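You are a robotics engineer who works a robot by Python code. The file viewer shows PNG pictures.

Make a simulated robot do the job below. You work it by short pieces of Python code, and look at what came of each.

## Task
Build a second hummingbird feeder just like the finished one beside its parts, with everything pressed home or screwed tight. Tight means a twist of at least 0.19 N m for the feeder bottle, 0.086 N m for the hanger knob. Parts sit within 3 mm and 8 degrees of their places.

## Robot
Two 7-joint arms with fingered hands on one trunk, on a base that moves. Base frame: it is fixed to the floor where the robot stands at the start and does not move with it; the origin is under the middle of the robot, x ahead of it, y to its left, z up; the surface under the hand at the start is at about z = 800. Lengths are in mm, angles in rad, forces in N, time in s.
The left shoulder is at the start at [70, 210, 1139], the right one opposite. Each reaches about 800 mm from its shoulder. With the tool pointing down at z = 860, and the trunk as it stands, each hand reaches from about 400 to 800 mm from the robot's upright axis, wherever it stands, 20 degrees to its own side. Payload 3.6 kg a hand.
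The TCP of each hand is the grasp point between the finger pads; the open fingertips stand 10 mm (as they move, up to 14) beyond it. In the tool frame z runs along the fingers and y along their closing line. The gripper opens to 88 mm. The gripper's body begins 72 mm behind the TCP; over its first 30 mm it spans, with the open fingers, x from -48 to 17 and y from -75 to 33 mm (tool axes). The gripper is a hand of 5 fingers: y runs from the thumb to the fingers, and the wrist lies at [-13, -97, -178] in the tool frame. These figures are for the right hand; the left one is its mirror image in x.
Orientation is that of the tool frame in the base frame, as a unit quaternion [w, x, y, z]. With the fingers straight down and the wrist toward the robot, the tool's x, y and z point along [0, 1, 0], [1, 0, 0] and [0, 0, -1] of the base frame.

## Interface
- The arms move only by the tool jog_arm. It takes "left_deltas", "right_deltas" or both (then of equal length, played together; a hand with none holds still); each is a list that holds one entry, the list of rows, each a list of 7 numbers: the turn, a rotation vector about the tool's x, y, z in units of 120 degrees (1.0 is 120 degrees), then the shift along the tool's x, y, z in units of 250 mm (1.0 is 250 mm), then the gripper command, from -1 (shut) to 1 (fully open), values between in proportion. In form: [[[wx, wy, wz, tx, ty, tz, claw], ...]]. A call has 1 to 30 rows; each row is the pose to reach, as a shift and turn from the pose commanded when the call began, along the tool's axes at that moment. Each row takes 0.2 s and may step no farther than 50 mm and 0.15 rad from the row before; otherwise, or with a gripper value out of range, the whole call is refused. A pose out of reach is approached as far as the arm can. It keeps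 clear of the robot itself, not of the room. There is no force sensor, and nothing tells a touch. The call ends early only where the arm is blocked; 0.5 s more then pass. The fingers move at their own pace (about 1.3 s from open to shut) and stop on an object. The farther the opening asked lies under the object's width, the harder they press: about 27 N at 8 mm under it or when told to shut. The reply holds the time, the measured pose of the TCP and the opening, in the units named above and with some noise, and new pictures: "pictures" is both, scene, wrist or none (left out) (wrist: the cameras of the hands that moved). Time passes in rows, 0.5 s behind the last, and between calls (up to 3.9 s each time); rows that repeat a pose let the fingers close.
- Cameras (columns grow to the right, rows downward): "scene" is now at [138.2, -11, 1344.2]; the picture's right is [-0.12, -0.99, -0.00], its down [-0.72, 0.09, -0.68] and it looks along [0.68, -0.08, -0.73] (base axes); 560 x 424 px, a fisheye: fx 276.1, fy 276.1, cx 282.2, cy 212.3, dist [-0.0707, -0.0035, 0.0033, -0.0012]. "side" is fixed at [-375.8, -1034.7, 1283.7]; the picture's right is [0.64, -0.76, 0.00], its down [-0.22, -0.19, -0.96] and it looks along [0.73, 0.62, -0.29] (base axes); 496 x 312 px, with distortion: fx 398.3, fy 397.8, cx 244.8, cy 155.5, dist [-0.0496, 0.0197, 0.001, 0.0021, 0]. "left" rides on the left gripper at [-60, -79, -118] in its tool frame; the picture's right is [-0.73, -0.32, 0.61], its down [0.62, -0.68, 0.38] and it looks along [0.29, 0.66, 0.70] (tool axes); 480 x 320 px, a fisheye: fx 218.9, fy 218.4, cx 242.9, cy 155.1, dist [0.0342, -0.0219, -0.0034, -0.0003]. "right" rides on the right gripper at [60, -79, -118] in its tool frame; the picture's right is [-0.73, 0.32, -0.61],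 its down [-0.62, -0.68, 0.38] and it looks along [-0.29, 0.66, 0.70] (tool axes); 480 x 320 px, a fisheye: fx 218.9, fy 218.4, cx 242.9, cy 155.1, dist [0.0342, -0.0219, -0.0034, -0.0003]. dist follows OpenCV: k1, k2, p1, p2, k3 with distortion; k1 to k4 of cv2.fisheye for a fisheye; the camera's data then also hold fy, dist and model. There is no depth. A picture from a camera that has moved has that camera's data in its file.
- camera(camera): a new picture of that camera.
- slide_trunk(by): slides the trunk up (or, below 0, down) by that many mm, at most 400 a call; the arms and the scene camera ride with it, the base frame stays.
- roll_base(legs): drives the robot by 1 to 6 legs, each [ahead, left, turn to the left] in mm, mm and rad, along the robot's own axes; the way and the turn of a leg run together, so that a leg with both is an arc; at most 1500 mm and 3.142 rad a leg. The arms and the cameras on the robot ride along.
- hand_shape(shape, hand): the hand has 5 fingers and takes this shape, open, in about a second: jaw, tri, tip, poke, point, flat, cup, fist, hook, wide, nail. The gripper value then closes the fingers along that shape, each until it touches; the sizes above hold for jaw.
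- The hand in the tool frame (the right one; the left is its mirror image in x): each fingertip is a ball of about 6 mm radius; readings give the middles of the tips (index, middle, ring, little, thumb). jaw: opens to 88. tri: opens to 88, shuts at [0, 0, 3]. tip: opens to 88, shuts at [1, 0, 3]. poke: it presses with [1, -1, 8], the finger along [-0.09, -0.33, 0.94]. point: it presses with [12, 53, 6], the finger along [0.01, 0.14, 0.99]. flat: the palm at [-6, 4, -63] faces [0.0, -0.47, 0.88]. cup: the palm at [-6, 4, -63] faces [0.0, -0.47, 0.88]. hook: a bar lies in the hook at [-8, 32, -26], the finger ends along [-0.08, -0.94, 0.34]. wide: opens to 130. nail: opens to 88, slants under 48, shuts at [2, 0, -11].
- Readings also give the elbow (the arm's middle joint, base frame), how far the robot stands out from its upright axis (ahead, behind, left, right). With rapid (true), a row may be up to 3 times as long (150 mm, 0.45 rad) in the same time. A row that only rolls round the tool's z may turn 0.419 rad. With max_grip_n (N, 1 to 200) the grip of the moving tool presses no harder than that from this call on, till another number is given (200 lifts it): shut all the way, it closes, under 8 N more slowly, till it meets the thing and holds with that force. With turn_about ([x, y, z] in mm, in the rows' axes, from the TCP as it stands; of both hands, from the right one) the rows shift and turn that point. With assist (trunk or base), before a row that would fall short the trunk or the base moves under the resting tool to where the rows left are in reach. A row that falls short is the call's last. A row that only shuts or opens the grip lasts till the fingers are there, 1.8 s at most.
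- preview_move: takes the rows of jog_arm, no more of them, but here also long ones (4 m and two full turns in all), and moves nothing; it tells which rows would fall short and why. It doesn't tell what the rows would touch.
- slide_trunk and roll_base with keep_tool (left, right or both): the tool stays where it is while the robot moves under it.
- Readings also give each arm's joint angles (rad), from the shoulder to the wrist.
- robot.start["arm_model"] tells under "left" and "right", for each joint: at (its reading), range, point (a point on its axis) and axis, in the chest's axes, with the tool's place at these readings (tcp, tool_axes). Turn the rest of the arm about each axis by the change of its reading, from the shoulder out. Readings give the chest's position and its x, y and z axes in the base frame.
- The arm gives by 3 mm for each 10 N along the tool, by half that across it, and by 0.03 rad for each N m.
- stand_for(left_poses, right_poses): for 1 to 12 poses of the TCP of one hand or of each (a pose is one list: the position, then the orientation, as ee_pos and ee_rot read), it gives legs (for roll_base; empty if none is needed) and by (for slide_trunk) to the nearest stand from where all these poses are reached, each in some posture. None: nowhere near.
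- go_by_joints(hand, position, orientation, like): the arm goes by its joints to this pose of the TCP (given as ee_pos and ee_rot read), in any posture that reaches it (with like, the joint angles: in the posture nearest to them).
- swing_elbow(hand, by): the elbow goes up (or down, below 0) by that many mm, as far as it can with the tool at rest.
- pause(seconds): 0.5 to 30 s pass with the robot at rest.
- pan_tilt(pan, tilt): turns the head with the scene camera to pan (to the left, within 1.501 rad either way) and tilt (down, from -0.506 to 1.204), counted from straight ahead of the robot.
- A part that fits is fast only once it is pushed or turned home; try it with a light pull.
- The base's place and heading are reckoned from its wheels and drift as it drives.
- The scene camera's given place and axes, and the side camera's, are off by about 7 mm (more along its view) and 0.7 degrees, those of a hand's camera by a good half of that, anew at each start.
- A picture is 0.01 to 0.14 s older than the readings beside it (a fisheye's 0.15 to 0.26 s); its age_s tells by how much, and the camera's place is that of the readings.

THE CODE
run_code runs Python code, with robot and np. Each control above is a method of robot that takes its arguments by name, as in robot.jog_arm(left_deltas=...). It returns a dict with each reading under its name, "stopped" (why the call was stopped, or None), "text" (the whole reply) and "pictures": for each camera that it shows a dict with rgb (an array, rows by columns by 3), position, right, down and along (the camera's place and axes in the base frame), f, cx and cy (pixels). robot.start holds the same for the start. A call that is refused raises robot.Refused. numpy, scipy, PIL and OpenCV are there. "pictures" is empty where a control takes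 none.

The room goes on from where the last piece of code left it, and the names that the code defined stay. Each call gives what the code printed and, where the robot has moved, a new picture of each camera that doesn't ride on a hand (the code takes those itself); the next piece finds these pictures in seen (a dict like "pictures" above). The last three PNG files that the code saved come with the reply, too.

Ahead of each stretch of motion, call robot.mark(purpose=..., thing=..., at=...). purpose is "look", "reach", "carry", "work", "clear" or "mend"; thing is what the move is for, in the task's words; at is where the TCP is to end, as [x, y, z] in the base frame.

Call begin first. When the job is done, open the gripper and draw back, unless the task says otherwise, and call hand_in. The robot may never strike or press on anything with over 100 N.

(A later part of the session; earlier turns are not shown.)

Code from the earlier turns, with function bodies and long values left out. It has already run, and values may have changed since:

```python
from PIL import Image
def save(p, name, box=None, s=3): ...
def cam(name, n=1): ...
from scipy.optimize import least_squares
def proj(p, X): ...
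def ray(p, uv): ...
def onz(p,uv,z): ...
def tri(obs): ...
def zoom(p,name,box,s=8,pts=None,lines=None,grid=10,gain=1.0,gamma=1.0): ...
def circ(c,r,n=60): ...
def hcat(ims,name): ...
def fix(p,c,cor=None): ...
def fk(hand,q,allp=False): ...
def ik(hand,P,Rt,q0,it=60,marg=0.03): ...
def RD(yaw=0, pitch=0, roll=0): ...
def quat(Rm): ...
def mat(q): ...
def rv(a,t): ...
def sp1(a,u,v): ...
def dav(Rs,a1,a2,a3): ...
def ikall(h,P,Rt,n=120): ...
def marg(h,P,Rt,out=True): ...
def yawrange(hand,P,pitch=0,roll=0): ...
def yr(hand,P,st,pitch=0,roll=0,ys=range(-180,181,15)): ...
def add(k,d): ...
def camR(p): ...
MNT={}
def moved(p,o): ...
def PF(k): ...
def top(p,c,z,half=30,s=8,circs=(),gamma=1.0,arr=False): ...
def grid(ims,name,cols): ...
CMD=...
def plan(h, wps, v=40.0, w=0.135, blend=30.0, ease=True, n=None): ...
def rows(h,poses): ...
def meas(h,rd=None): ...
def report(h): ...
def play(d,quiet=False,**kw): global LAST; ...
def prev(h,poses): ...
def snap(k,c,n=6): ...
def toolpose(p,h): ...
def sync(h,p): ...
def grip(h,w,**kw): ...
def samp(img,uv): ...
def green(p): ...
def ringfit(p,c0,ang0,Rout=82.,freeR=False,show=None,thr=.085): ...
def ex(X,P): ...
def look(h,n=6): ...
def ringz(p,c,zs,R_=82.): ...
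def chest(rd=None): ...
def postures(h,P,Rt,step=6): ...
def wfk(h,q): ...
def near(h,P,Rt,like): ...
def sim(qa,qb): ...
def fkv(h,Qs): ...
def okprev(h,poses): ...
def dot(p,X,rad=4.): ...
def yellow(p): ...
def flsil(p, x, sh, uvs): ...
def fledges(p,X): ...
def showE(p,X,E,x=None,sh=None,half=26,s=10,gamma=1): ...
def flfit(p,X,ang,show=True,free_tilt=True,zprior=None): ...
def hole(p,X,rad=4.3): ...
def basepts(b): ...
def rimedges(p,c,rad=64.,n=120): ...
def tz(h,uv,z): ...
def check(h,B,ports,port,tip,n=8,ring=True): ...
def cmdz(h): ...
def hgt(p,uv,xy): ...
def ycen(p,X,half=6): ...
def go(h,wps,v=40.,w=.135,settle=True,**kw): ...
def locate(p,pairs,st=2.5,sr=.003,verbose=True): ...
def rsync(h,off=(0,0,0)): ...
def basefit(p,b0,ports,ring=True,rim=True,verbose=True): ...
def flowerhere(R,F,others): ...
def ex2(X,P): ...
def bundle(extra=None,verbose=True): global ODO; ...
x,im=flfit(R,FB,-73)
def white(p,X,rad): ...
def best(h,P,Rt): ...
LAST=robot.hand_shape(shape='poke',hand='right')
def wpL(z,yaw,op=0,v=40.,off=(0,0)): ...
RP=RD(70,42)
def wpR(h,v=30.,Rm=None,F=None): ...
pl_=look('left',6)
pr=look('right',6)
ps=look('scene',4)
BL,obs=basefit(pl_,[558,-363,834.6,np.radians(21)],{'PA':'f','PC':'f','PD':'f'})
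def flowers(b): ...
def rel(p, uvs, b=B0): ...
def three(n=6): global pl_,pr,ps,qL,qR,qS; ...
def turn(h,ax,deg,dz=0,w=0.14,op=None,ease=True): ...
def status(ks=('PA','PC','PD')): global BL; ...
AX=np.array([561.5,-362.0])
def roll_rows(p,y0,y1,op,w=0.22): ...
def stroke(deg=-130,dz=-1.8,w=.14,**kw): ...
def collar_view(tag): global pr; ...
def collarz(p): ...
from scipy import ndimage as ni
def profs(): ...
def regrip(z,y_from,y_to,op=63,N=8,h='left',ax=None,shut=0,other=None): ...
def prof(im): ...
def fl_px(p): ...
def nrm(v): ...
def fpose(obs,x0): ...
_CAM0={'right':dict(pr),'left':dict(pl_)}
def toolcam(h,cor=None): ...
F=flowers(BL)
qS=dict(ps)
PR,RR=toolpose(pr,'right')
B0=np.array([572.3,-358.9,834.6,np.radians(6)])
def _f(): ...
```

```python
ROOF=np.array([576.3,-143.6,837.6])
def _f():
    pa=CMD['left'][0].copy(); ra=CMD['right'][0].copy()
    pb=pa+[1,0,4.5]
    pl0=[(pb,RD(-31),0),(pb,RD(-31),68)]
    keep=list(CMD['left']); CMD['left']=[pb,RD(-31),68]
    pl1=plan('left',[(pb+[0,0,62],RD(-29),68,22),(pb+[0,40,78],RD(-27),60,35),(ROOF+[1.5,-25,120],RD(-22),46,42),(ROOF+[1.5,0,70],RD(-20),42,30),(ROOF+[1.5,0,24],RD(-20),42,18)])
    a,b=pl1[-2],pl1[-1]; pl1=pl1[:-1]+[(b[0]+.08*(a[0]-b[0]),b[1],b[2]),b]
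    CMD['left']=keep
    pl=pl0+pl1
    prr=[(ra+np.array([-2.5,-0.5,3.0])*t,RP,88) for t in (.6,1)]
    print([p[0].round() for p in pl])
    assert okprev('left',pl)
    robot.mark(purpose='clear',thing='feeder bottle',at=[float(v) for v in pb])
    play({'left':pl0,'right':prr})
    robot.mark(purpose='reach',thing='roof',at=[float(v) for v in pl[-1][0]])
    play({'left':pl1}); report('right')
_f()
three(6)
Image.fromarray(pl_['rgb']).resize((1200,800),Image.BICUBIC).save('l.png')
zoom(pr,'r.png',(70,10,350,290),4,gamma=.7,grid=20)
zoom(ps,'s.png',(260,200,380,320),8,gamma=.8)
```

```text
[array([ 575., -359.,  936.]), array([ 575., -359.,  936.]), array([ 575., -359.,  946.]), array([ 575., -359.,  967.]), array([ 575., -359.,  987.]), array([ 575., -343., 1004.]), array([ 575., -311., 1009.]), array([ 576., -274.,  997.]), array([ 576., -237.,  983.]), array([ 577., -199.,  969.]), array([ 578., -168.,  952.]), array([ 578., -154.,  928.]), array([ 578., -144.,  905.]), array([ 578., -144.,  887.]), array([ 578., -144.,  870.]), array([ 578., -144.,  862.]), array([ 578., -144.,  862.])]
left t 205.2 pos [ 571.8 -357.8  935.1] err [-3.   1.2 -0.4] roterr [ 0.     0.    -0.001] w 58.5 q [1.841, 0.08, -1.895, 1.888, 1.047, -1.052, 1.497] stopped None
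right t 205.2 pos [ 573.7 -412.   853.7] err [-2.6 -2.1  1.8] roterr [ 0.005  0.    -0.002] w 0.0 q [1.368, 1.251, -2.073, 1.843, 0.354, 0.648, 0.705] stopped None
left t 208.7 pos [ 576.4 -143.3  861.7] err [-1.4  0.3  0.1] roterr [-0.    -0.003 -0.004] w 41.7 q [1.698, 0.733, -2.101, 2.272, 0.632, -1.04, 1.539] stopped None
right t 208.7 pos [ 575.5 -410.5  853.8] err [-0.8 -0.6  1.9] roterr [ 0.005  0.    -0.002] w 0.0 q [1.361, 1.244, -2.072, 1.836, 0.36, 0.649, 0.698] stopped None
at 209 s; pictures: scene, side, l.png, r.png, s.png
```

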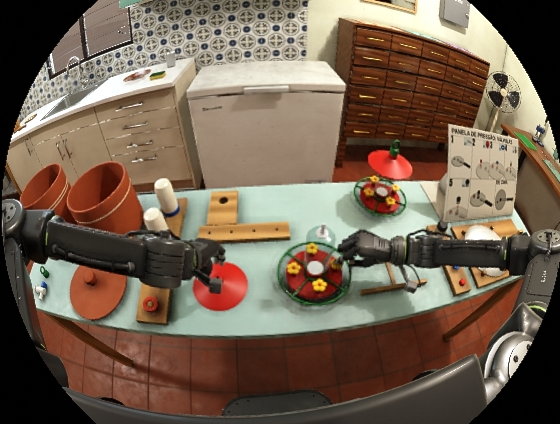

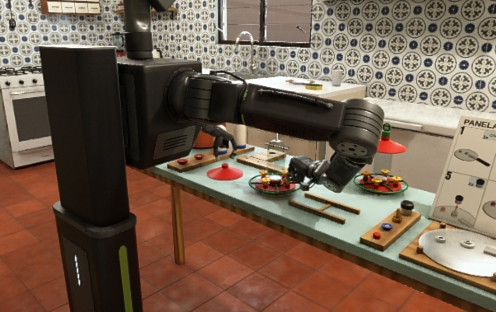

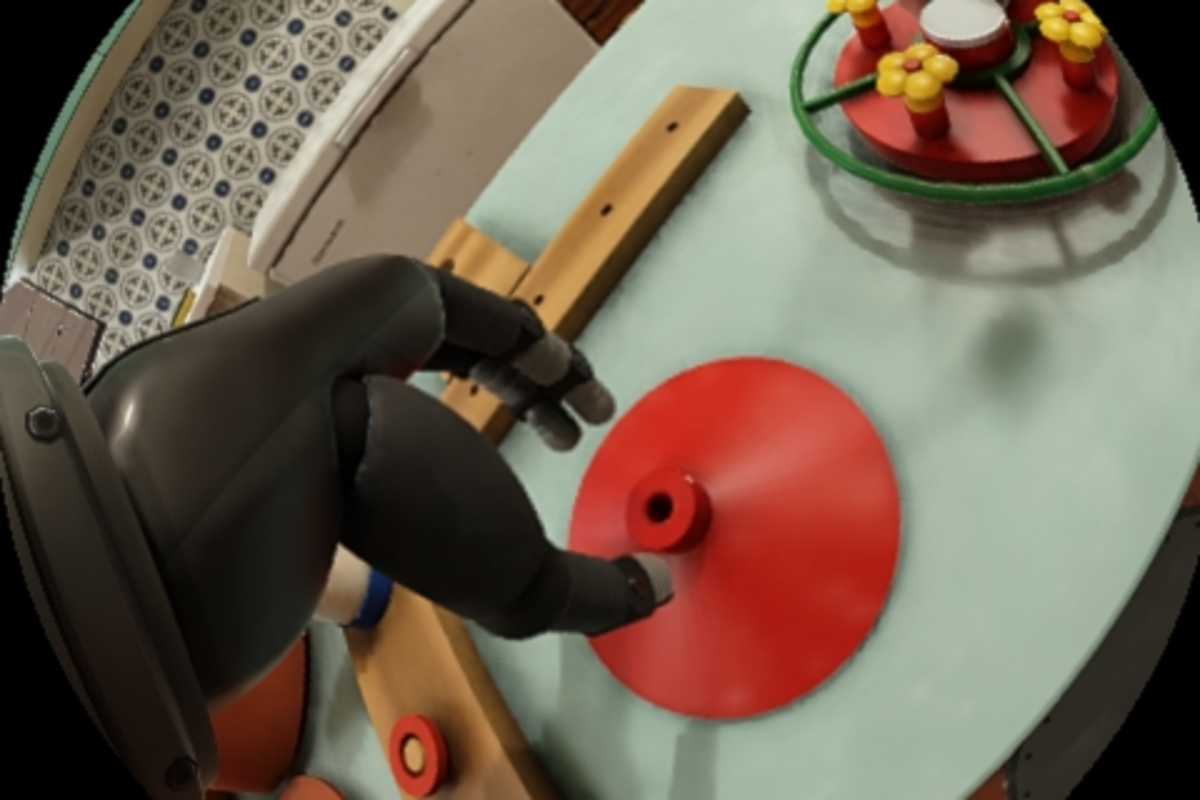

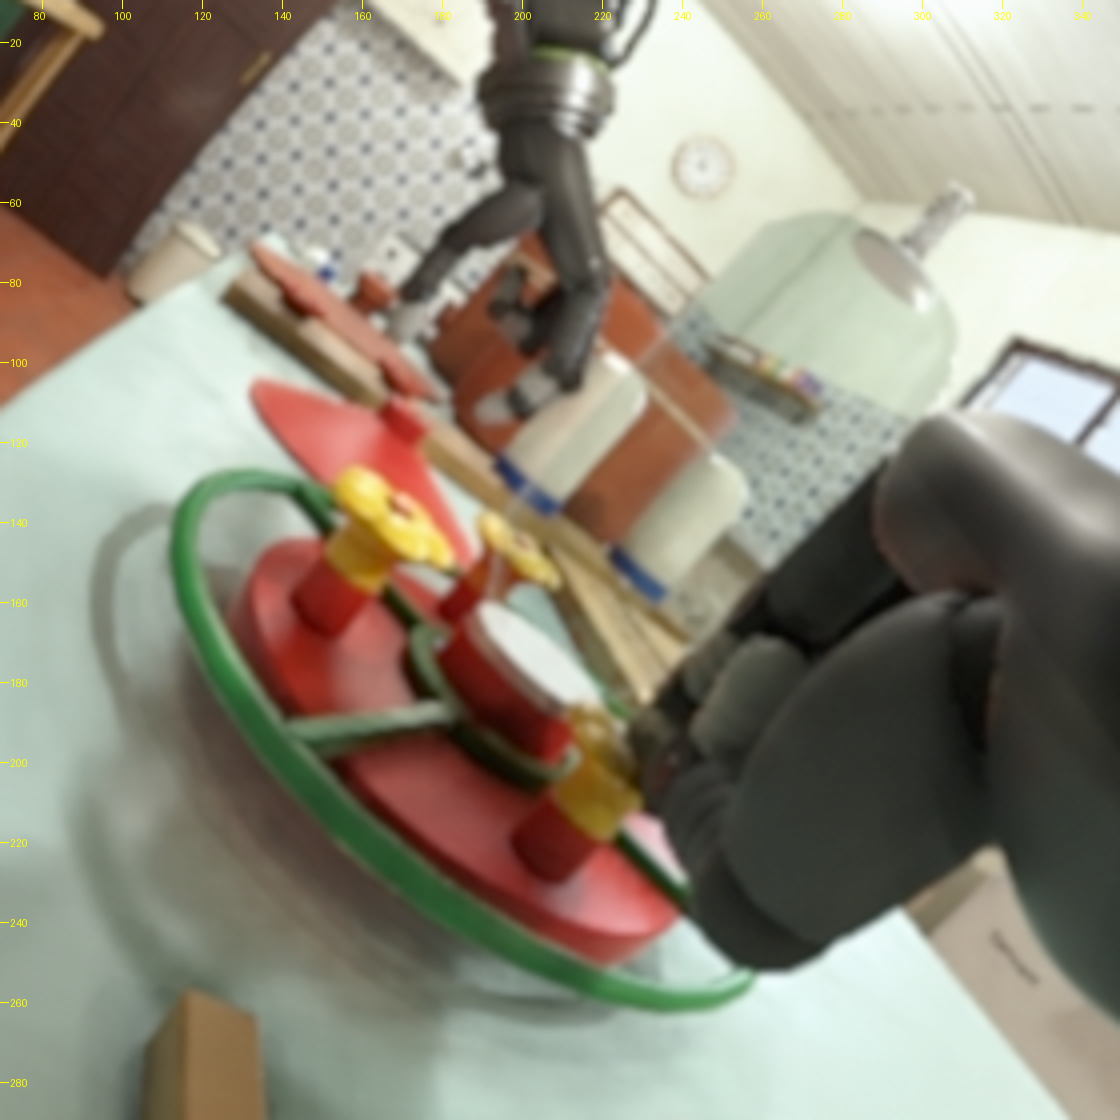

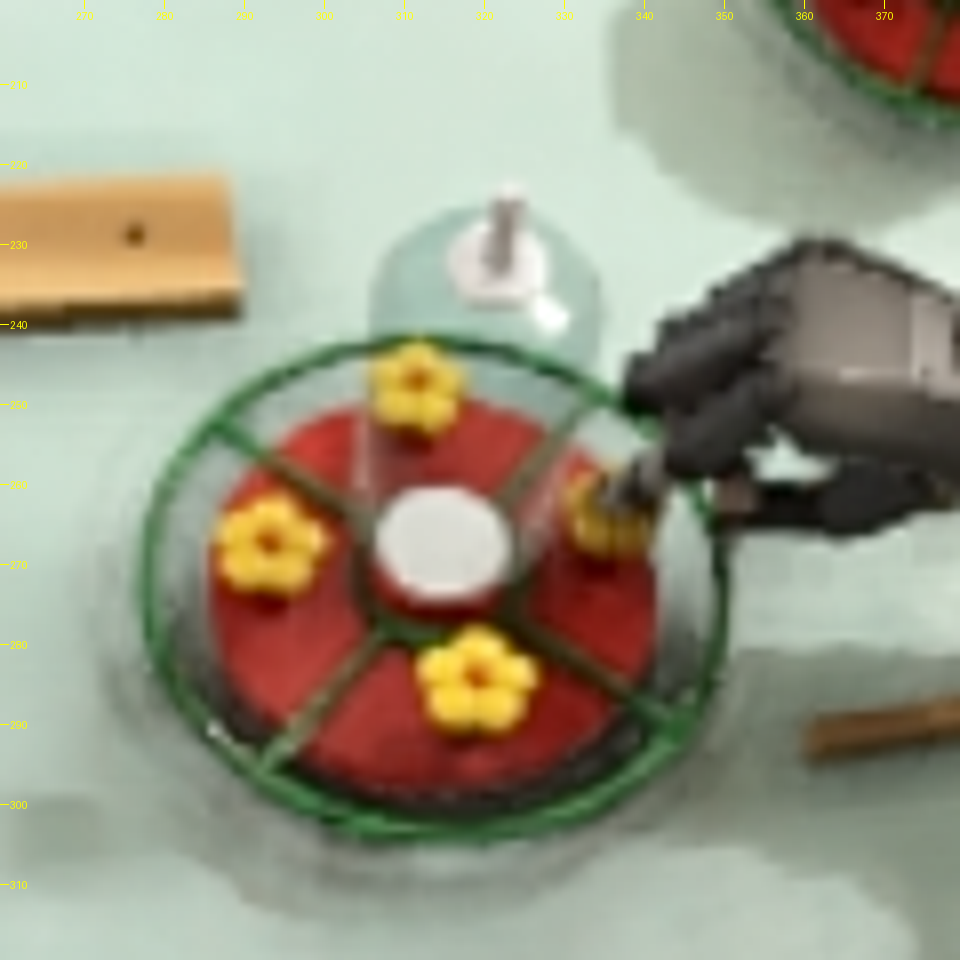

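```python
PL,RL=toolpose(pl_,'left'); print(PL)
def darkc(p,uv,r=9,ch=0):
    im=p['rgb'].astype(float)[...,ch]; u,v=np.round(uv).astype(int); sub=im[v-r:v+r+1,u-r:u+r+1]
    lo,hi=sub.min(),np.percentile(sub,75); wt=np.clip(((lo+hi)/2-sub)/(hi-lo)*4+.5,0,1)
    vv,uu=np.mgrid[v-r:v+r+1,u-r:u+r+1]; wt*=np.hypot(uu-uv[0],vv-uv[1])<r
    return np.array([(wt*uu).sum(),(wt*vv).sum()])/wt.sum(),np.sqrt(wt.sum()/np.pi)
uvh,rh=darkc(pl_,(263.2,202.8)); print(uvh,rh)
t_=tz('left',uvh,861.7-837.6); print('hub top in tool',t_,'world',PL+RL@t_)
H=onz(pl_,uvh,837.6); print(H)
zoom(pl_,'l.png',(215,130,375,300),6,lines=[circ(H,11),circ(H,4.3),circ(H-[0,0,11],11),circ(H-[0,0,36.6],64)],gamma=.8)
print(LAST['left_fingertips'])
```

```text
[ 575.85418229 -143.74331074  861.69243659]
[263.29469177 202.79314905] 5.453050577690587
hub top in tool [-1.99470026 -1.88742217 24.1       ] world [ 573.53862045 -144.92306568  837.57610305]
[ 573.5224088  -144.92796211  837.6       ]
[[-7.2, 26.1, 2.9], [6.9, 27.2, 3.8], [21.2, -6.4, -46.8], [30.5, -6.2, -51.6], [0.1, -25.9, 2.0]]
at 209 s; pictures: l.png
```

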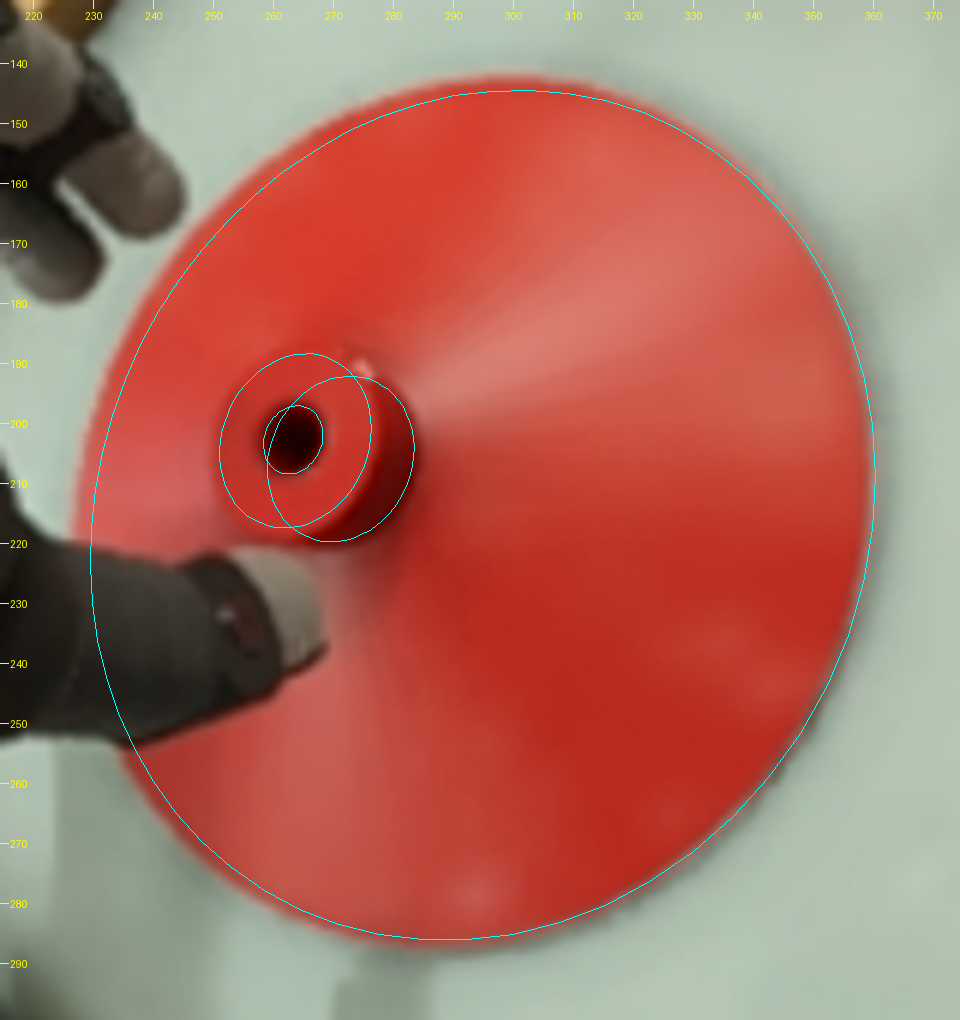

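```python
def _f():
    pa,Ra,_=CMD['left']; pb=pa+Ra@np.array([-1.6,-1.5,0]); pb[2]=836.3
    pl=plan('left',[(pb+[0,0,10],Ra,36,9),(pb,Ra,34,6)])
    pl+=[(pb,Ra,34),(pb,Ra,0)]
    assert okprev('left',pl)
    robot.mark(purpose='reach',thing='roof',at=[float(v) for v in pb])
    play({'left':pl},max_grip_n=12); print(LAST['left_fingertips'])
_f()
pl_=look('left',6)
zoom(pl_,'l.png',(190,120,375,300),5,gamma=.8)
pr=look('right',6); zoom(pr,'r.png',(120,60,230,170),8,gamma=.8)
```

```text
left t 211.6 pos [ 573.7 -145.   837.4] err [-2.1 -0.4  1.1] roterr [-0.    -0.003 -0.004] w 18.4 q [1.653, 0.71, -2.131, 2.246, 0.559, -1.03, 1.581] stopped None
[[-6.3, 14.6, 2.6], [6.7, 13.7, 2.9], [21.2, -6.8, -49.6], [30.3, -5.5, -55.9], [-0.7, -17.0, 1.9]]
at 212 s; pictures: scene, side, l.png, r.png
```

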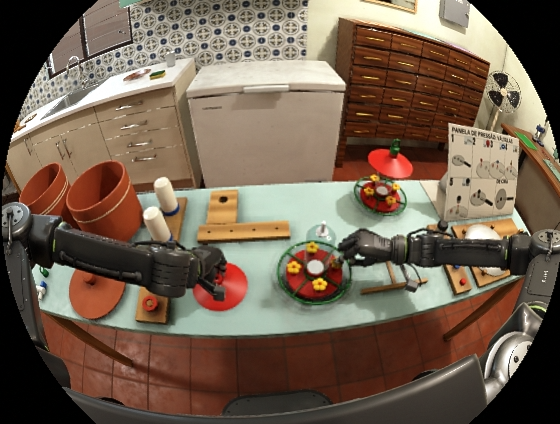

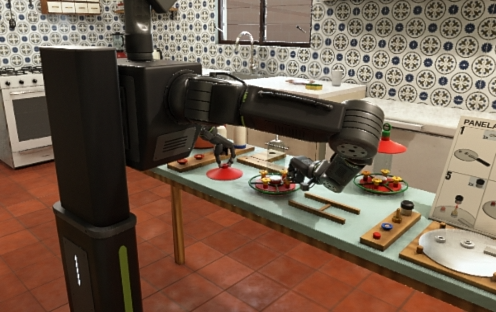

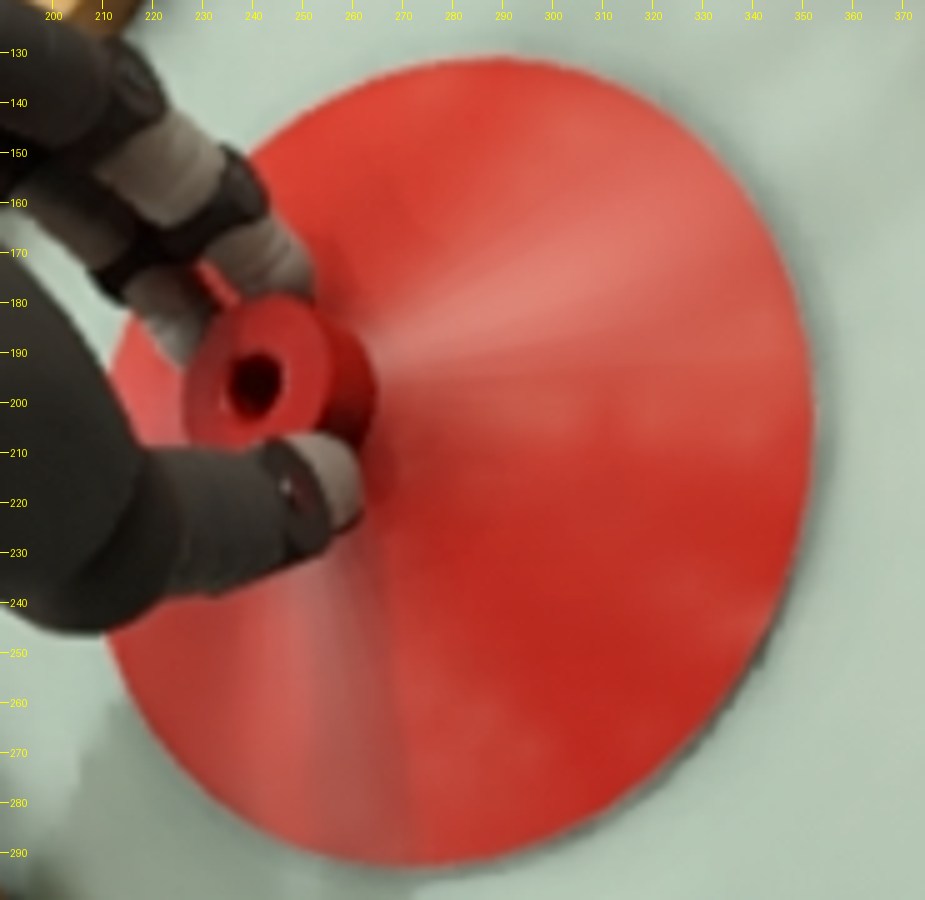

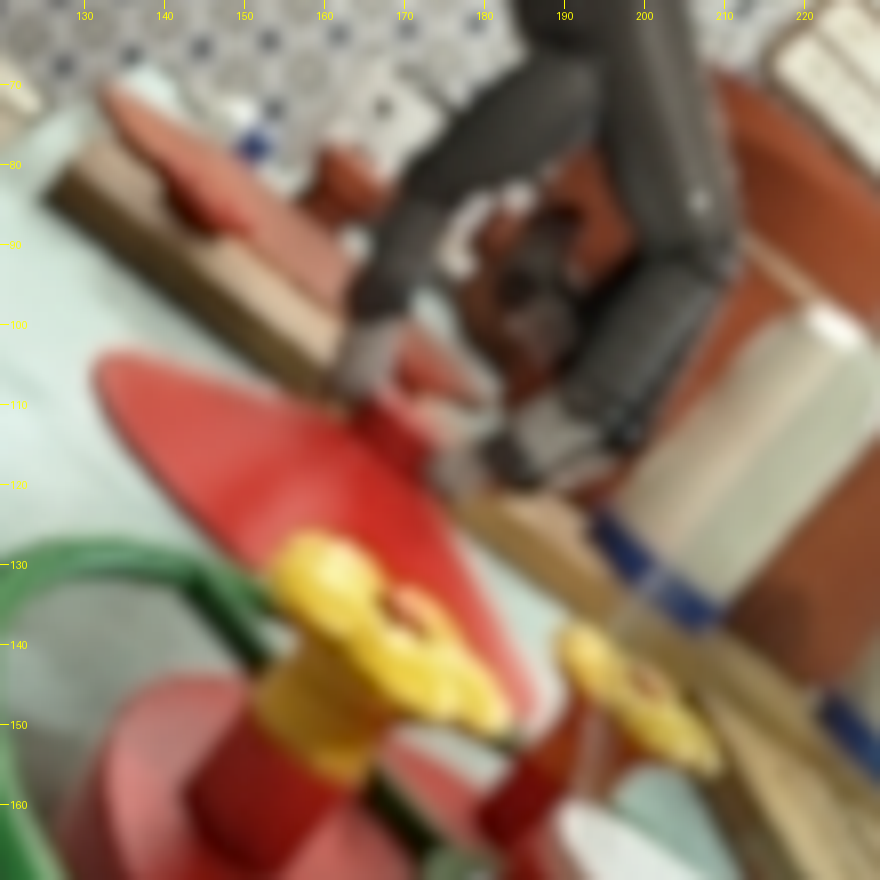

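```python
ps=look('scene',8); pr=look('right',8)
B0=np.array([574.5,-360.5,834.6,np.radians(-2)])
F=flowers(B0)
a=zoom(ps,None,(305,212,340,247),20,gamma=1.6); b=zoom(pr,None,(280,45,325,90),16,gamma=1.6)
hcat([a,b]).save('h.png') if hcat.__code__.co_argcount==1 else hcat([a,b],'h.png')
qS=dict(ps); qS['position']=ps['position']+np.array([-2.4,-.9,.5])
BS,o=basefit(qS,B0,{k:'f' for k in ('PA','PC','PD')},ring=False)
print(o, white(ps,np.r_[B0[:2],840.5],17))
zoom(pr,'r.png',(135,115,245,235),8,gamma=.8,pts=np.array(list(F.values())))
uvh,rh=darkc(pl_,(240.3,196.5)); HUBT=tz('left',uvh,-0.2); print(uvh,HUBT)
PL,RL=toolpose(pl_,'left'); print(PL)
```

```text
base [ 574.9 -360.4  832.8] ang -1.2 sd [1.04 0.45 1.45] rim n 38 cost 8.0 res [ 0.1 -0.2  0.2 -0.3  0.  -0.2]
{'PA': array([311.52407913, 246.24661213]), 'PC': array([319.33361749, 283.21061355]), 'PD': array([293.3528748, 266.3706708])} (array([315.00019486, 266.40958659]), np.float64(7.748407010217153))
[240.25837286 196.20303292] [ 0.60074226 -1.26248495 -0.2       ]
[ 575.14188905 -143.0561818   835.77293421]
at 212 s; pictures: h.png, r.png
```

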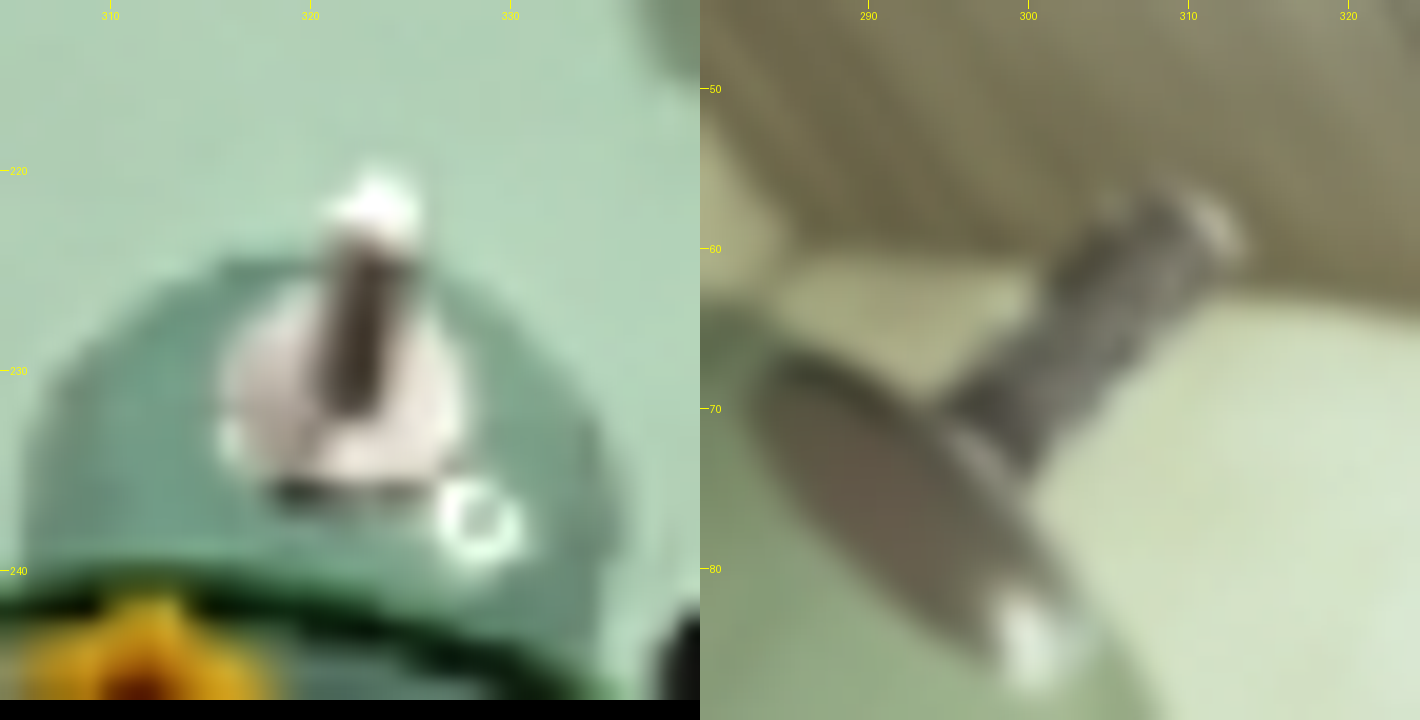

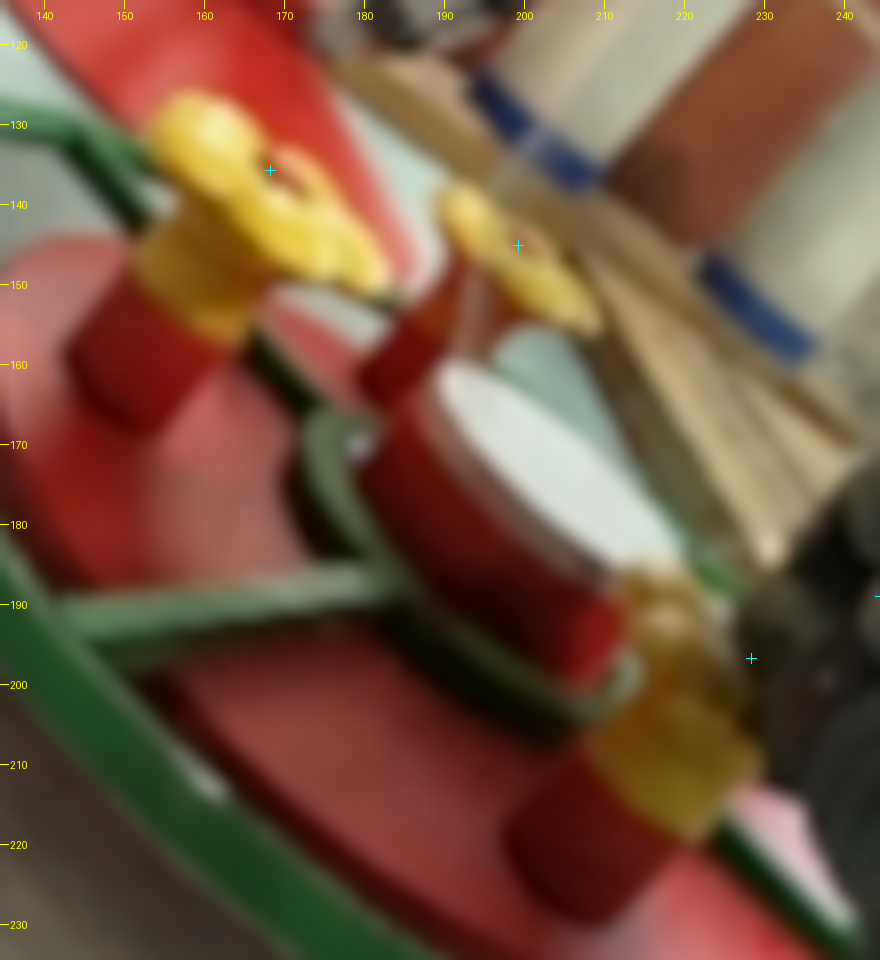

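```python
qS=rel(ps,o,B0); 
qR=dict(pr); qR['position']=pr['position']+np.array([-1,-.5,-.3])
ST,res=tri([(qS,(323.4,222.0)),(qR,(309.6,58.7))]); print(ST,res)
print(tri([(qS,(321.8,230.8)),(qR,(293.3,75.3))]))
print(tri([(qS,(315.0,266.4)),(qR,(204.8,173))]))
print(hgt(qS,(323.4,222.0),B0[:2]),hgt(qR,(309.6,58.7),B0[:2]))
lines=[circ(np.r_[basepts(B0)[k][:2],z],8) for k in ('PB','PC') for z in (821.5,834.6)]
zoom(qR,'r.png',(135,115,245,235),8,gamma=.7,lines=lines+[circ(np.r_[B0[:2],840.5],17.5)],pts=np.array(list(F.values())))
```

```text
shift [-1.59 -1.5   1.49] res [ 0.29  0.05 -0.13  0.14 -0.12 -0.19]
[ 574.8 -360.8  987. ] [0.7, 0.7]
(array([ 574.5, -360.6,  962.9]), [0.8, 0.8])
(array([ 574.2, -360.5,  841.8]), [0.1, 0.1])
[ 574.3248366  -360.96022578  988.34150249] [ 574.41238011 -360.44423876  986.50998513]
at 212 s; pictures: r.png
```

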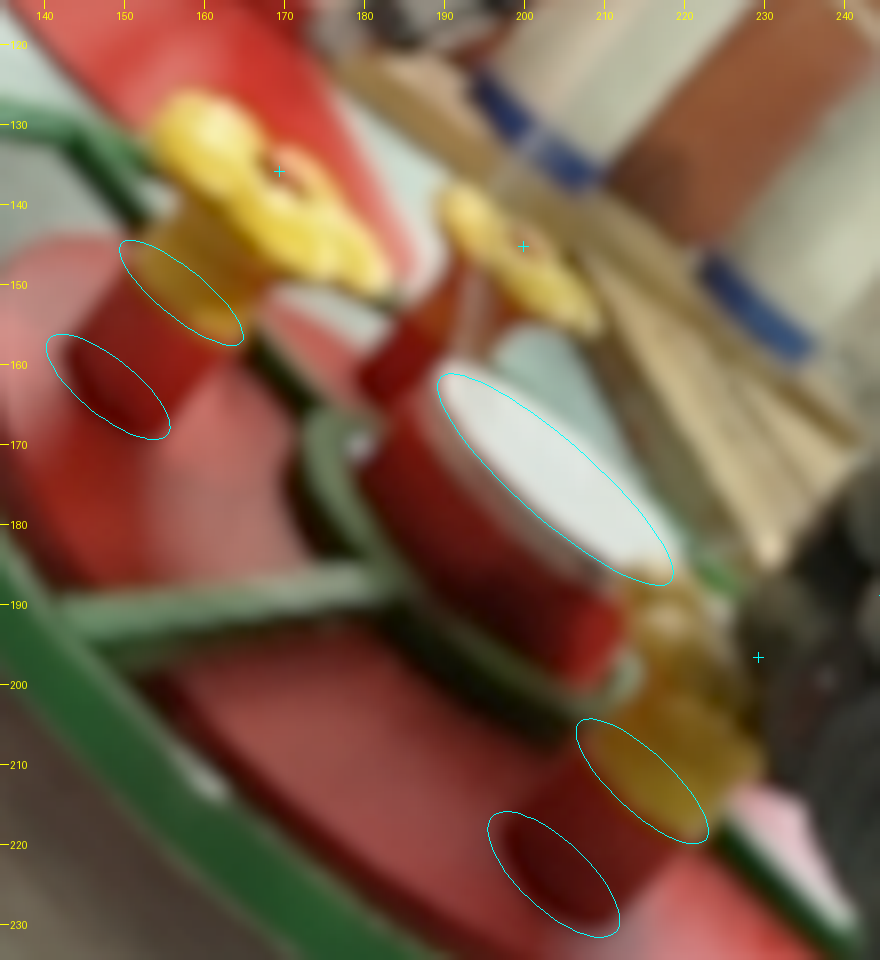

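```python
ST=np.array([574.6,-360.7,987.])
def _f():
    pa,Ra,_=CMD['left']; Rb=RD(-30)
    pb=np.r_[ST[:2]+[1.5,-0.3],1008.]-Rb@np.r_[HUBT[:2],0]
    pl=plan('left',[(pa+[0,0,14],Ra,0,12),(pa+[0,-8,80],RD(-22),0,32),([576,-235,1012],RD(-26),0,38),([576,-295,1037],RD(-29),0,34),(pb+[0,4,27],Rb,0,26),(pb+[0,0,12],Rb,0,12),(pb,Rb,0,8)])
    a,b=pl[-2],pl[-1]; pl=pl[:-1]+[(b[0]+.08*(a[0]-b[0]),b[1],b[2]),b]
    print([p[0].round() for p in pl])
    assert okprev('left',pl)
    robot.mark(purpose='carry',thing='roof',at=[float(v) for v in pb])
    play({'left':pl}); print(LAST['left_fingertips'])
_f()
three(6)
Image.fromarray(pl_['rgb']).resize((1200,800),Image.BICUBIC).save('l.png')
zoom(pr,'r.png',(235,0,385,140),7,gamma=.6)
zoom(ps,'s.png',(270,170,390,310),7,gamma=.8)
```

```text
[array([ 576., -145.,  842.]), array([ 576., -146.,  860.]), array([ 576., -150.,  891.]), array([ 576., -158.,  921.]), array([ 576., -181.,  950.]), array([ 576., -206.,  978.]), array([ 576., -230., 1005.]), array([ 576., -259., 1022.]), array([ 576., -290., 1034.]), array([ 576., -316., 1036.]), array([ 577., -342., 1036.]), array([ 577., -359., 1031.]), array([ 577., -362., 1020.]), array([ 577., -362., 1012.]), array([ 577., -362., 1008.]), array([ 577., -362., 1008.])]
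left t 215.1 pos [ 576.1 -362.1 1009.1] err [-0.8  0.1  1.1] roterr [ 0.002  0.001 -0.003] w 17.9 q [1.988, 0.098, -1.803, 1.864, 1.262, -1.086, 1.398] stopped None
[[-7.7, 13.8, 3.9], [6.5, 14.1, 4.1], [20.5, -3.7, -54.9], [30.3, -4.5, -59.1], [-0.7, -16.3, 1.6]]
at 215 s; pictures: scene, side, l.png, r.png, s.png
```

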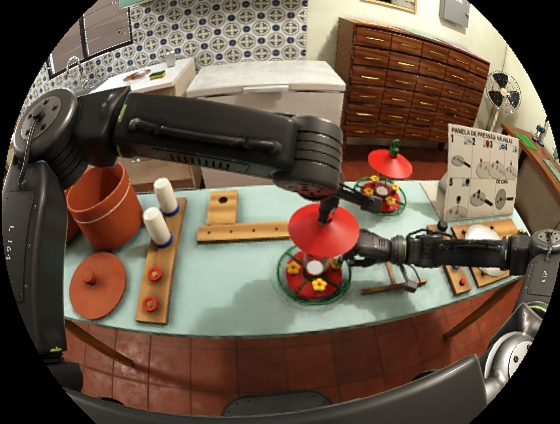

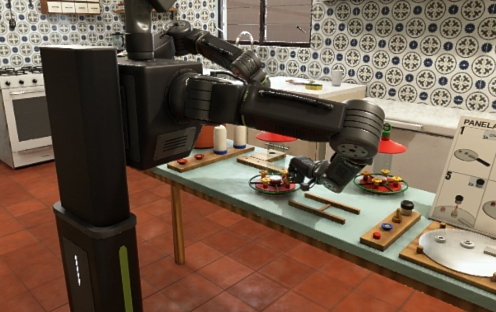

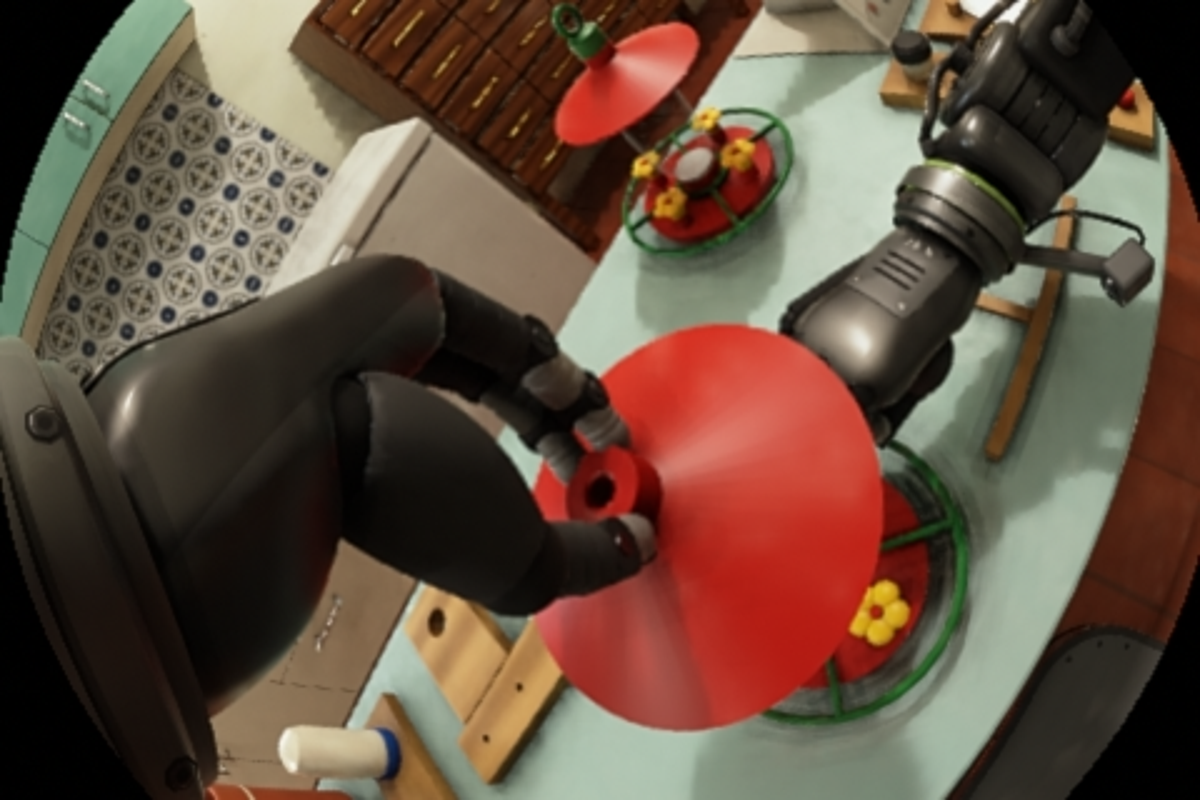

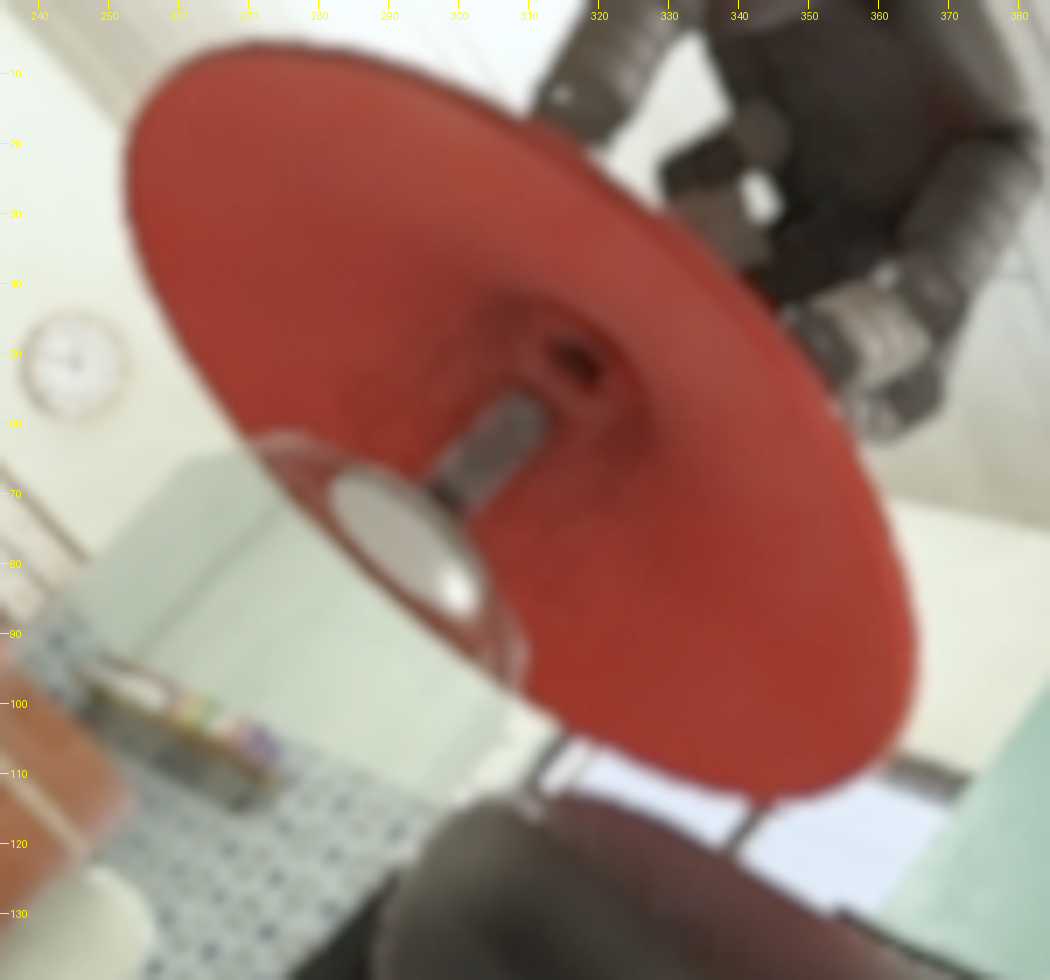

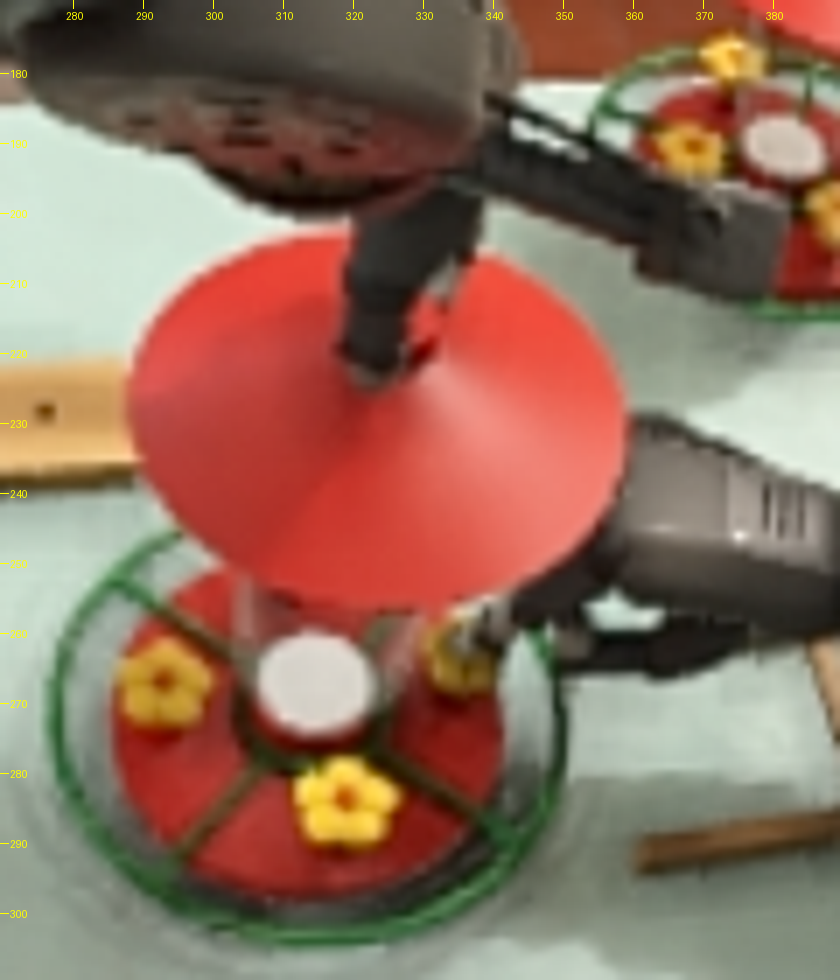

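```python
def redness(p):
    im=p['rgb'].astype(float); return (im[...,0]-im[...,1])/(im.sum(2)+30)*3
def rimobs(p,c0,Rr,keep):
    # outline points of the red roof next to a non-red background
    G=redness(p); out=[]
    for ang in np.linspace(0,2*np.pi,72,endpoint=False):
        e=np.array([np.cos(ang),np.sin(ang),0]); t=np.array([-np.sin(ang),np.cos(ang),0])
        uv=proj(p,c0+Rr*e)[0]; tt=nrm(proj(p,c0+Rr*e+t)[0]-uv); n=np.array([-tt[1],tt[0]])
        if n@(uv-proj(p,c0)[0])<0: n=-n
        s=np.linspace(-5,5,51); P=uv+s[:,None]*n
        if P[:,1].min()<0 or not keep(uv): continue
        g=ni.map_coordinates(G,[P[:,1],P[:,0]],order=1)
        Y=ni.map_coordinates(p['rgb'][...,1].astype(float),[P[:,1],P[:,0]],order=1)
        if g[:6].mean()<.6 or g[-6:].mean()>.2: continue
        lo,hi=Y[:6].mean(),Y[-6:].mean()
        if hi-lo<50: continue
        k=np.where((Y[:-1]<(lo+hi)/2)&(Y[1:]>=(lo+hi)/2))[0]
        if len(k)==1: out.append(P[k[0]]+n*.2*((lo+hi)/2-Y[k[0]])/(Y[k[0]+1]-Y[k[0]]))
    return np.array(out)
def rimfit(items,c0,R_=65.):
    def f(x):
        n=nrm(np.array([x[3],x[4],1.])); r=[]
        for p,E,dz in items:
            D=np.array([ray(p,e) for e in E]); cc=x[:3]+n*dz
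            t=((cc-p['position'])@n)/(D@n); X=p['position']+t[:,None]*D
            rad=X-cc; Y=cc+nrm(rad)*x[5]; sg=np.sign(np.linalg.norm(rad,axis=1)-x[5])
            r.append(sg*np.linalg.norm(proj(p,Y)-E,axis=1))
        return np.concatenate(r)
    s=least_squares(f,np.r_[c0,0,0,R_],x_scale=[1,1,1,.01,.01,1],loss='soft_l1',f_scale=.3)
    print('rim',s.x[:3].round(1),'tilt',np.degrees(s.x[3:5]).round(1),'R',s.x[5].round(1),'rms',np.sqrt((s.fun**2).mean()).round(2),[len(i[1]) for i in items]); return s.x
F=flowers(B0)
qS=rel(ps,{'PC':dot(ps,F['PC']),'PD':dot(ps,F['PD'])},B0)
wS=white(ps,np.r_[B0[:2],841.5],17); print(wS,proj(qS,np.r_[B0[:2],841.5]))
qR=dict(pr); qR['position']=pr['position']+np.array([-1,-.5,-.3]); print('stud px',proj(qR,ST))
c0=np.array([575,-361,974.])
ES=rimobs(qS,c0,65,lambda uv:True); ER=rimobs(qR,c0,65,lambda uv:True); EL=rimobs(pl_,c0,65,lambda uv:True)
x=rimfit([(qS,ES,0),(qR,ER,0)],c0)
x2=rimfit([(qS,ES,0),(qR,ER,0),(pl_,EL,0)],c0)
PL,RL=toolpose(pl_,'left'); uvh,rh=darkc(pl_,(240.3,196.5)); HUBT=tz('left',uvh,-0.2); print('hub by left cam',PL+RL@HUBT,HUBT)
uh,_=darkc(pr,(316.3,50.7),r=5); print(uh,hgt(qR,uh,x[:2]),hgt(qR,uh,ST[:2]))
print('flower C by left cam',onz(pl_,dot(pl_,F['PC']),850.9),F['PC'])
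zoom(qR,'r.png',(280,30,340,90),15,gamma=.7,lines=[circ(ST,4),circ(ST+[0,0,10],4)])
```

```text
shift [-1.01 -1.74  0.46] res [-0.03  0.1   0.04 -0.1 ]
(array([314.60433883, 266.93234189]), np.float64(7.709249363156782)) [[314.5750677  266.85306265]]
stud px [[309.90154295  58.34462831]]
Traceback (most recent call last):
  File "code118", line 37, in <module>
    x=rimfit([(qS,ES,0),(qR,ER,0)],c0)
  File "code118", line 29, in rimfit
    s=least_squares(f,np.r_[c0,0,0,R_],x_scale=[1,1,1,.01,.01,1],loss='soft_l1',f_scale=.3)
  File "code118", line 27, in f
    r.append(sg*np.linalg.norm(proj(p,Y)-E,axis=1))
                               ~~~~^^^^^
  File "code3", line 10, in proj
    r=np.hypot(c[:,0],c[:,1]); th=np.arctan2(r,c[:,2])
                      ~^^^^^
IndexError: index 1 is out of bounds for axis 1 with size 1
at 215 s; pictures: none, as the robot has not moved
```

```python
print(ES.shape,ER.shape,EL.shape)
def rimfit(items,c0,R_=65.):
    Ds=[np.array([np.ravel(ray(p,e)) for e in E]) for p,E,dz in items]
    def f(x):
        n=nrm(np.array([x[3],x[4],1.])); r=[]
        for (p,E,dz),D in zip(items,Ds):
            cc=x[:3]+n*dz
            t=((cc-p['position'])@n)/(D@n); X=p['position']+t[:,None]*D
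            rad=X-cc; Y=cc+nrm(rad)*x[5]; tt=nrm(proj(p,Y+np.cross(n,nrm(rad)))-proj(p,Y)); e=proj(p,Y)-E
            r.append(e[:,0]*tt[:,1]-e[:,1]*tt[:,0])
        return np.concatenate(r)
    s=least_squares(f,np.r_[c0,0,0,R_],x_scale=[1,1,1,.01,.01,1],loss='soft_l1',f_scale=.3)
    print('rim',s.x[:3].round(1),'tilt',np.degrees(s.x[3:5]).round(1),'R',s.x[5].round(1),'rms',np.sqrt((s.fun**2).mean()).round(2),[len(i[1]) for i in items]); return s.x
xr=rimfit([(qS,ES,0),(qR,ER,0)],c0)
xr2=rimfit([(qS,ES,0),(qR,ER,0),(pl_,EL,0)],c0)
PL,RL=toolpose(pl_,'left'); uvh,rh=darkc(pl_,(240.3,196.5)); HUBT=tz('left',uvh,-0.2); print('hub by left cam',PL+RL@HUBT,HUBT)
uh,_=darkc(pr,(316.3,50.7),r=5); print(uh,hgt(qR,uh,xr[:2]),hgt(qR,uh,ST[:2]))
print('flower C by left cam',onz(pl_,dot(pl_,F['PC']),850.9),F['PC'])
zoom(qR,'r.png',(280,30,340,90),15,gamma=.7,lines=[circ(ST,4),circ(ST+[0,0,10],4)])
```

```text
(29, 2) (45, 2) (30, 2)
rim [ 573.6 -362.8  976.8] tilt [2.  2.5] R 64.4 rms 0.84 [29, 45]
rim [ 573.3 -361.8  977. ] tilt [2.5 2.1] R 64.8 rms 0.8 [29, 45, 30]
hub by left cam [ 575.15845747 -360.40194778 1008.8289219 ] [ 1.60138062 -0.71734165 -0.2       ]
[317.18575364  51.29319166] [ 573.71174917 -362.86684281  996.96506165] [ 574.95387137 -360.92653725  998.23983672]
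flower C by left cam [ 526.86962383 -358.04595148  850.9       ] [ 526.42930122 -358.82133421  850.9       ]
at 215 s; pictures: r.png
```

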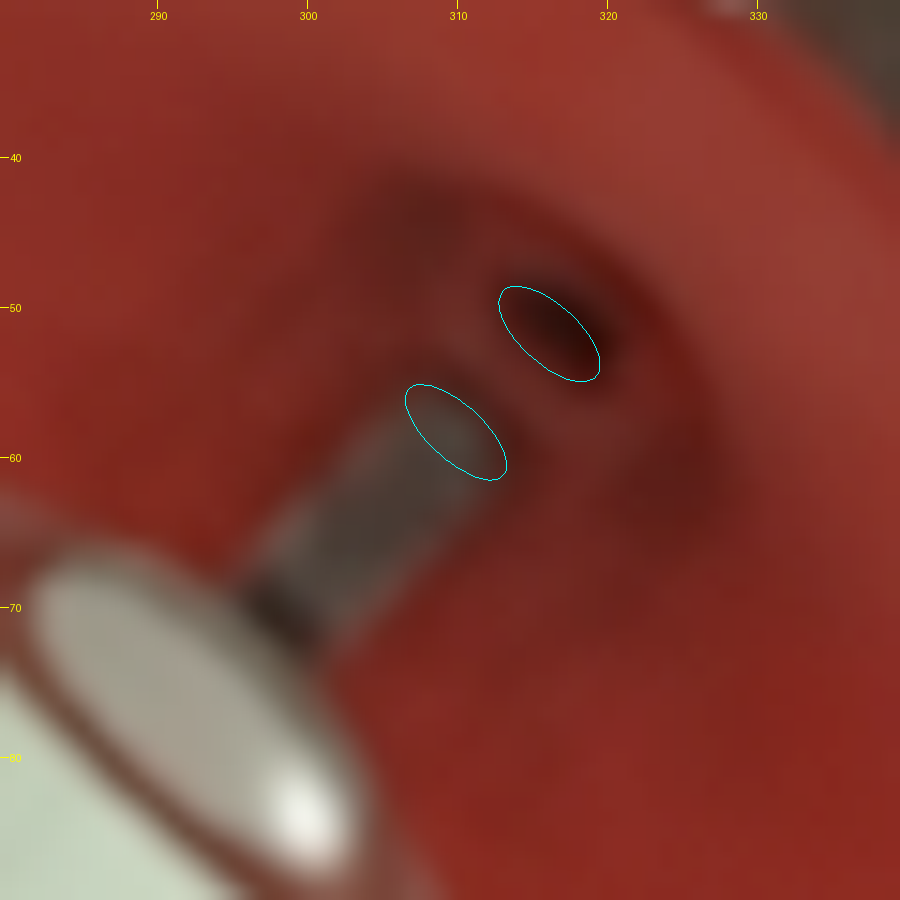

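```python
def _f():
    pa,Ra,_=CMD['left']; pb=pa+[0,.4,0]
    pl=[(pb-[0,0,d],Ra,0) for d in (3,7,10,12.5,14.5,16,16)]
    assert okprev('left',pl)
    robot.mark(purpose='carry',thing='roof',at=[float(v) for v in pl[-1][0]])
    play({'left':pl})
_f()
three(6)
zoom(pl_,'l.png',(190,120,400,300),5,gamma=.8)
zoom(pr,'r.png',(235,0,385,140),7,gamma=.6)
```

```text
left t 216.8 pos [ 576.1 -361.5  991.5] err [-0.8  0.3 -0.5] roterr [ 0.001  0.003 -0.003] w 17.9 q [1.958, 0.089, -1.826, 1.868, 1.218, -1.077, 1.424] stopped None
at 217 s; pictures: scene, side, l.png, r.png
```

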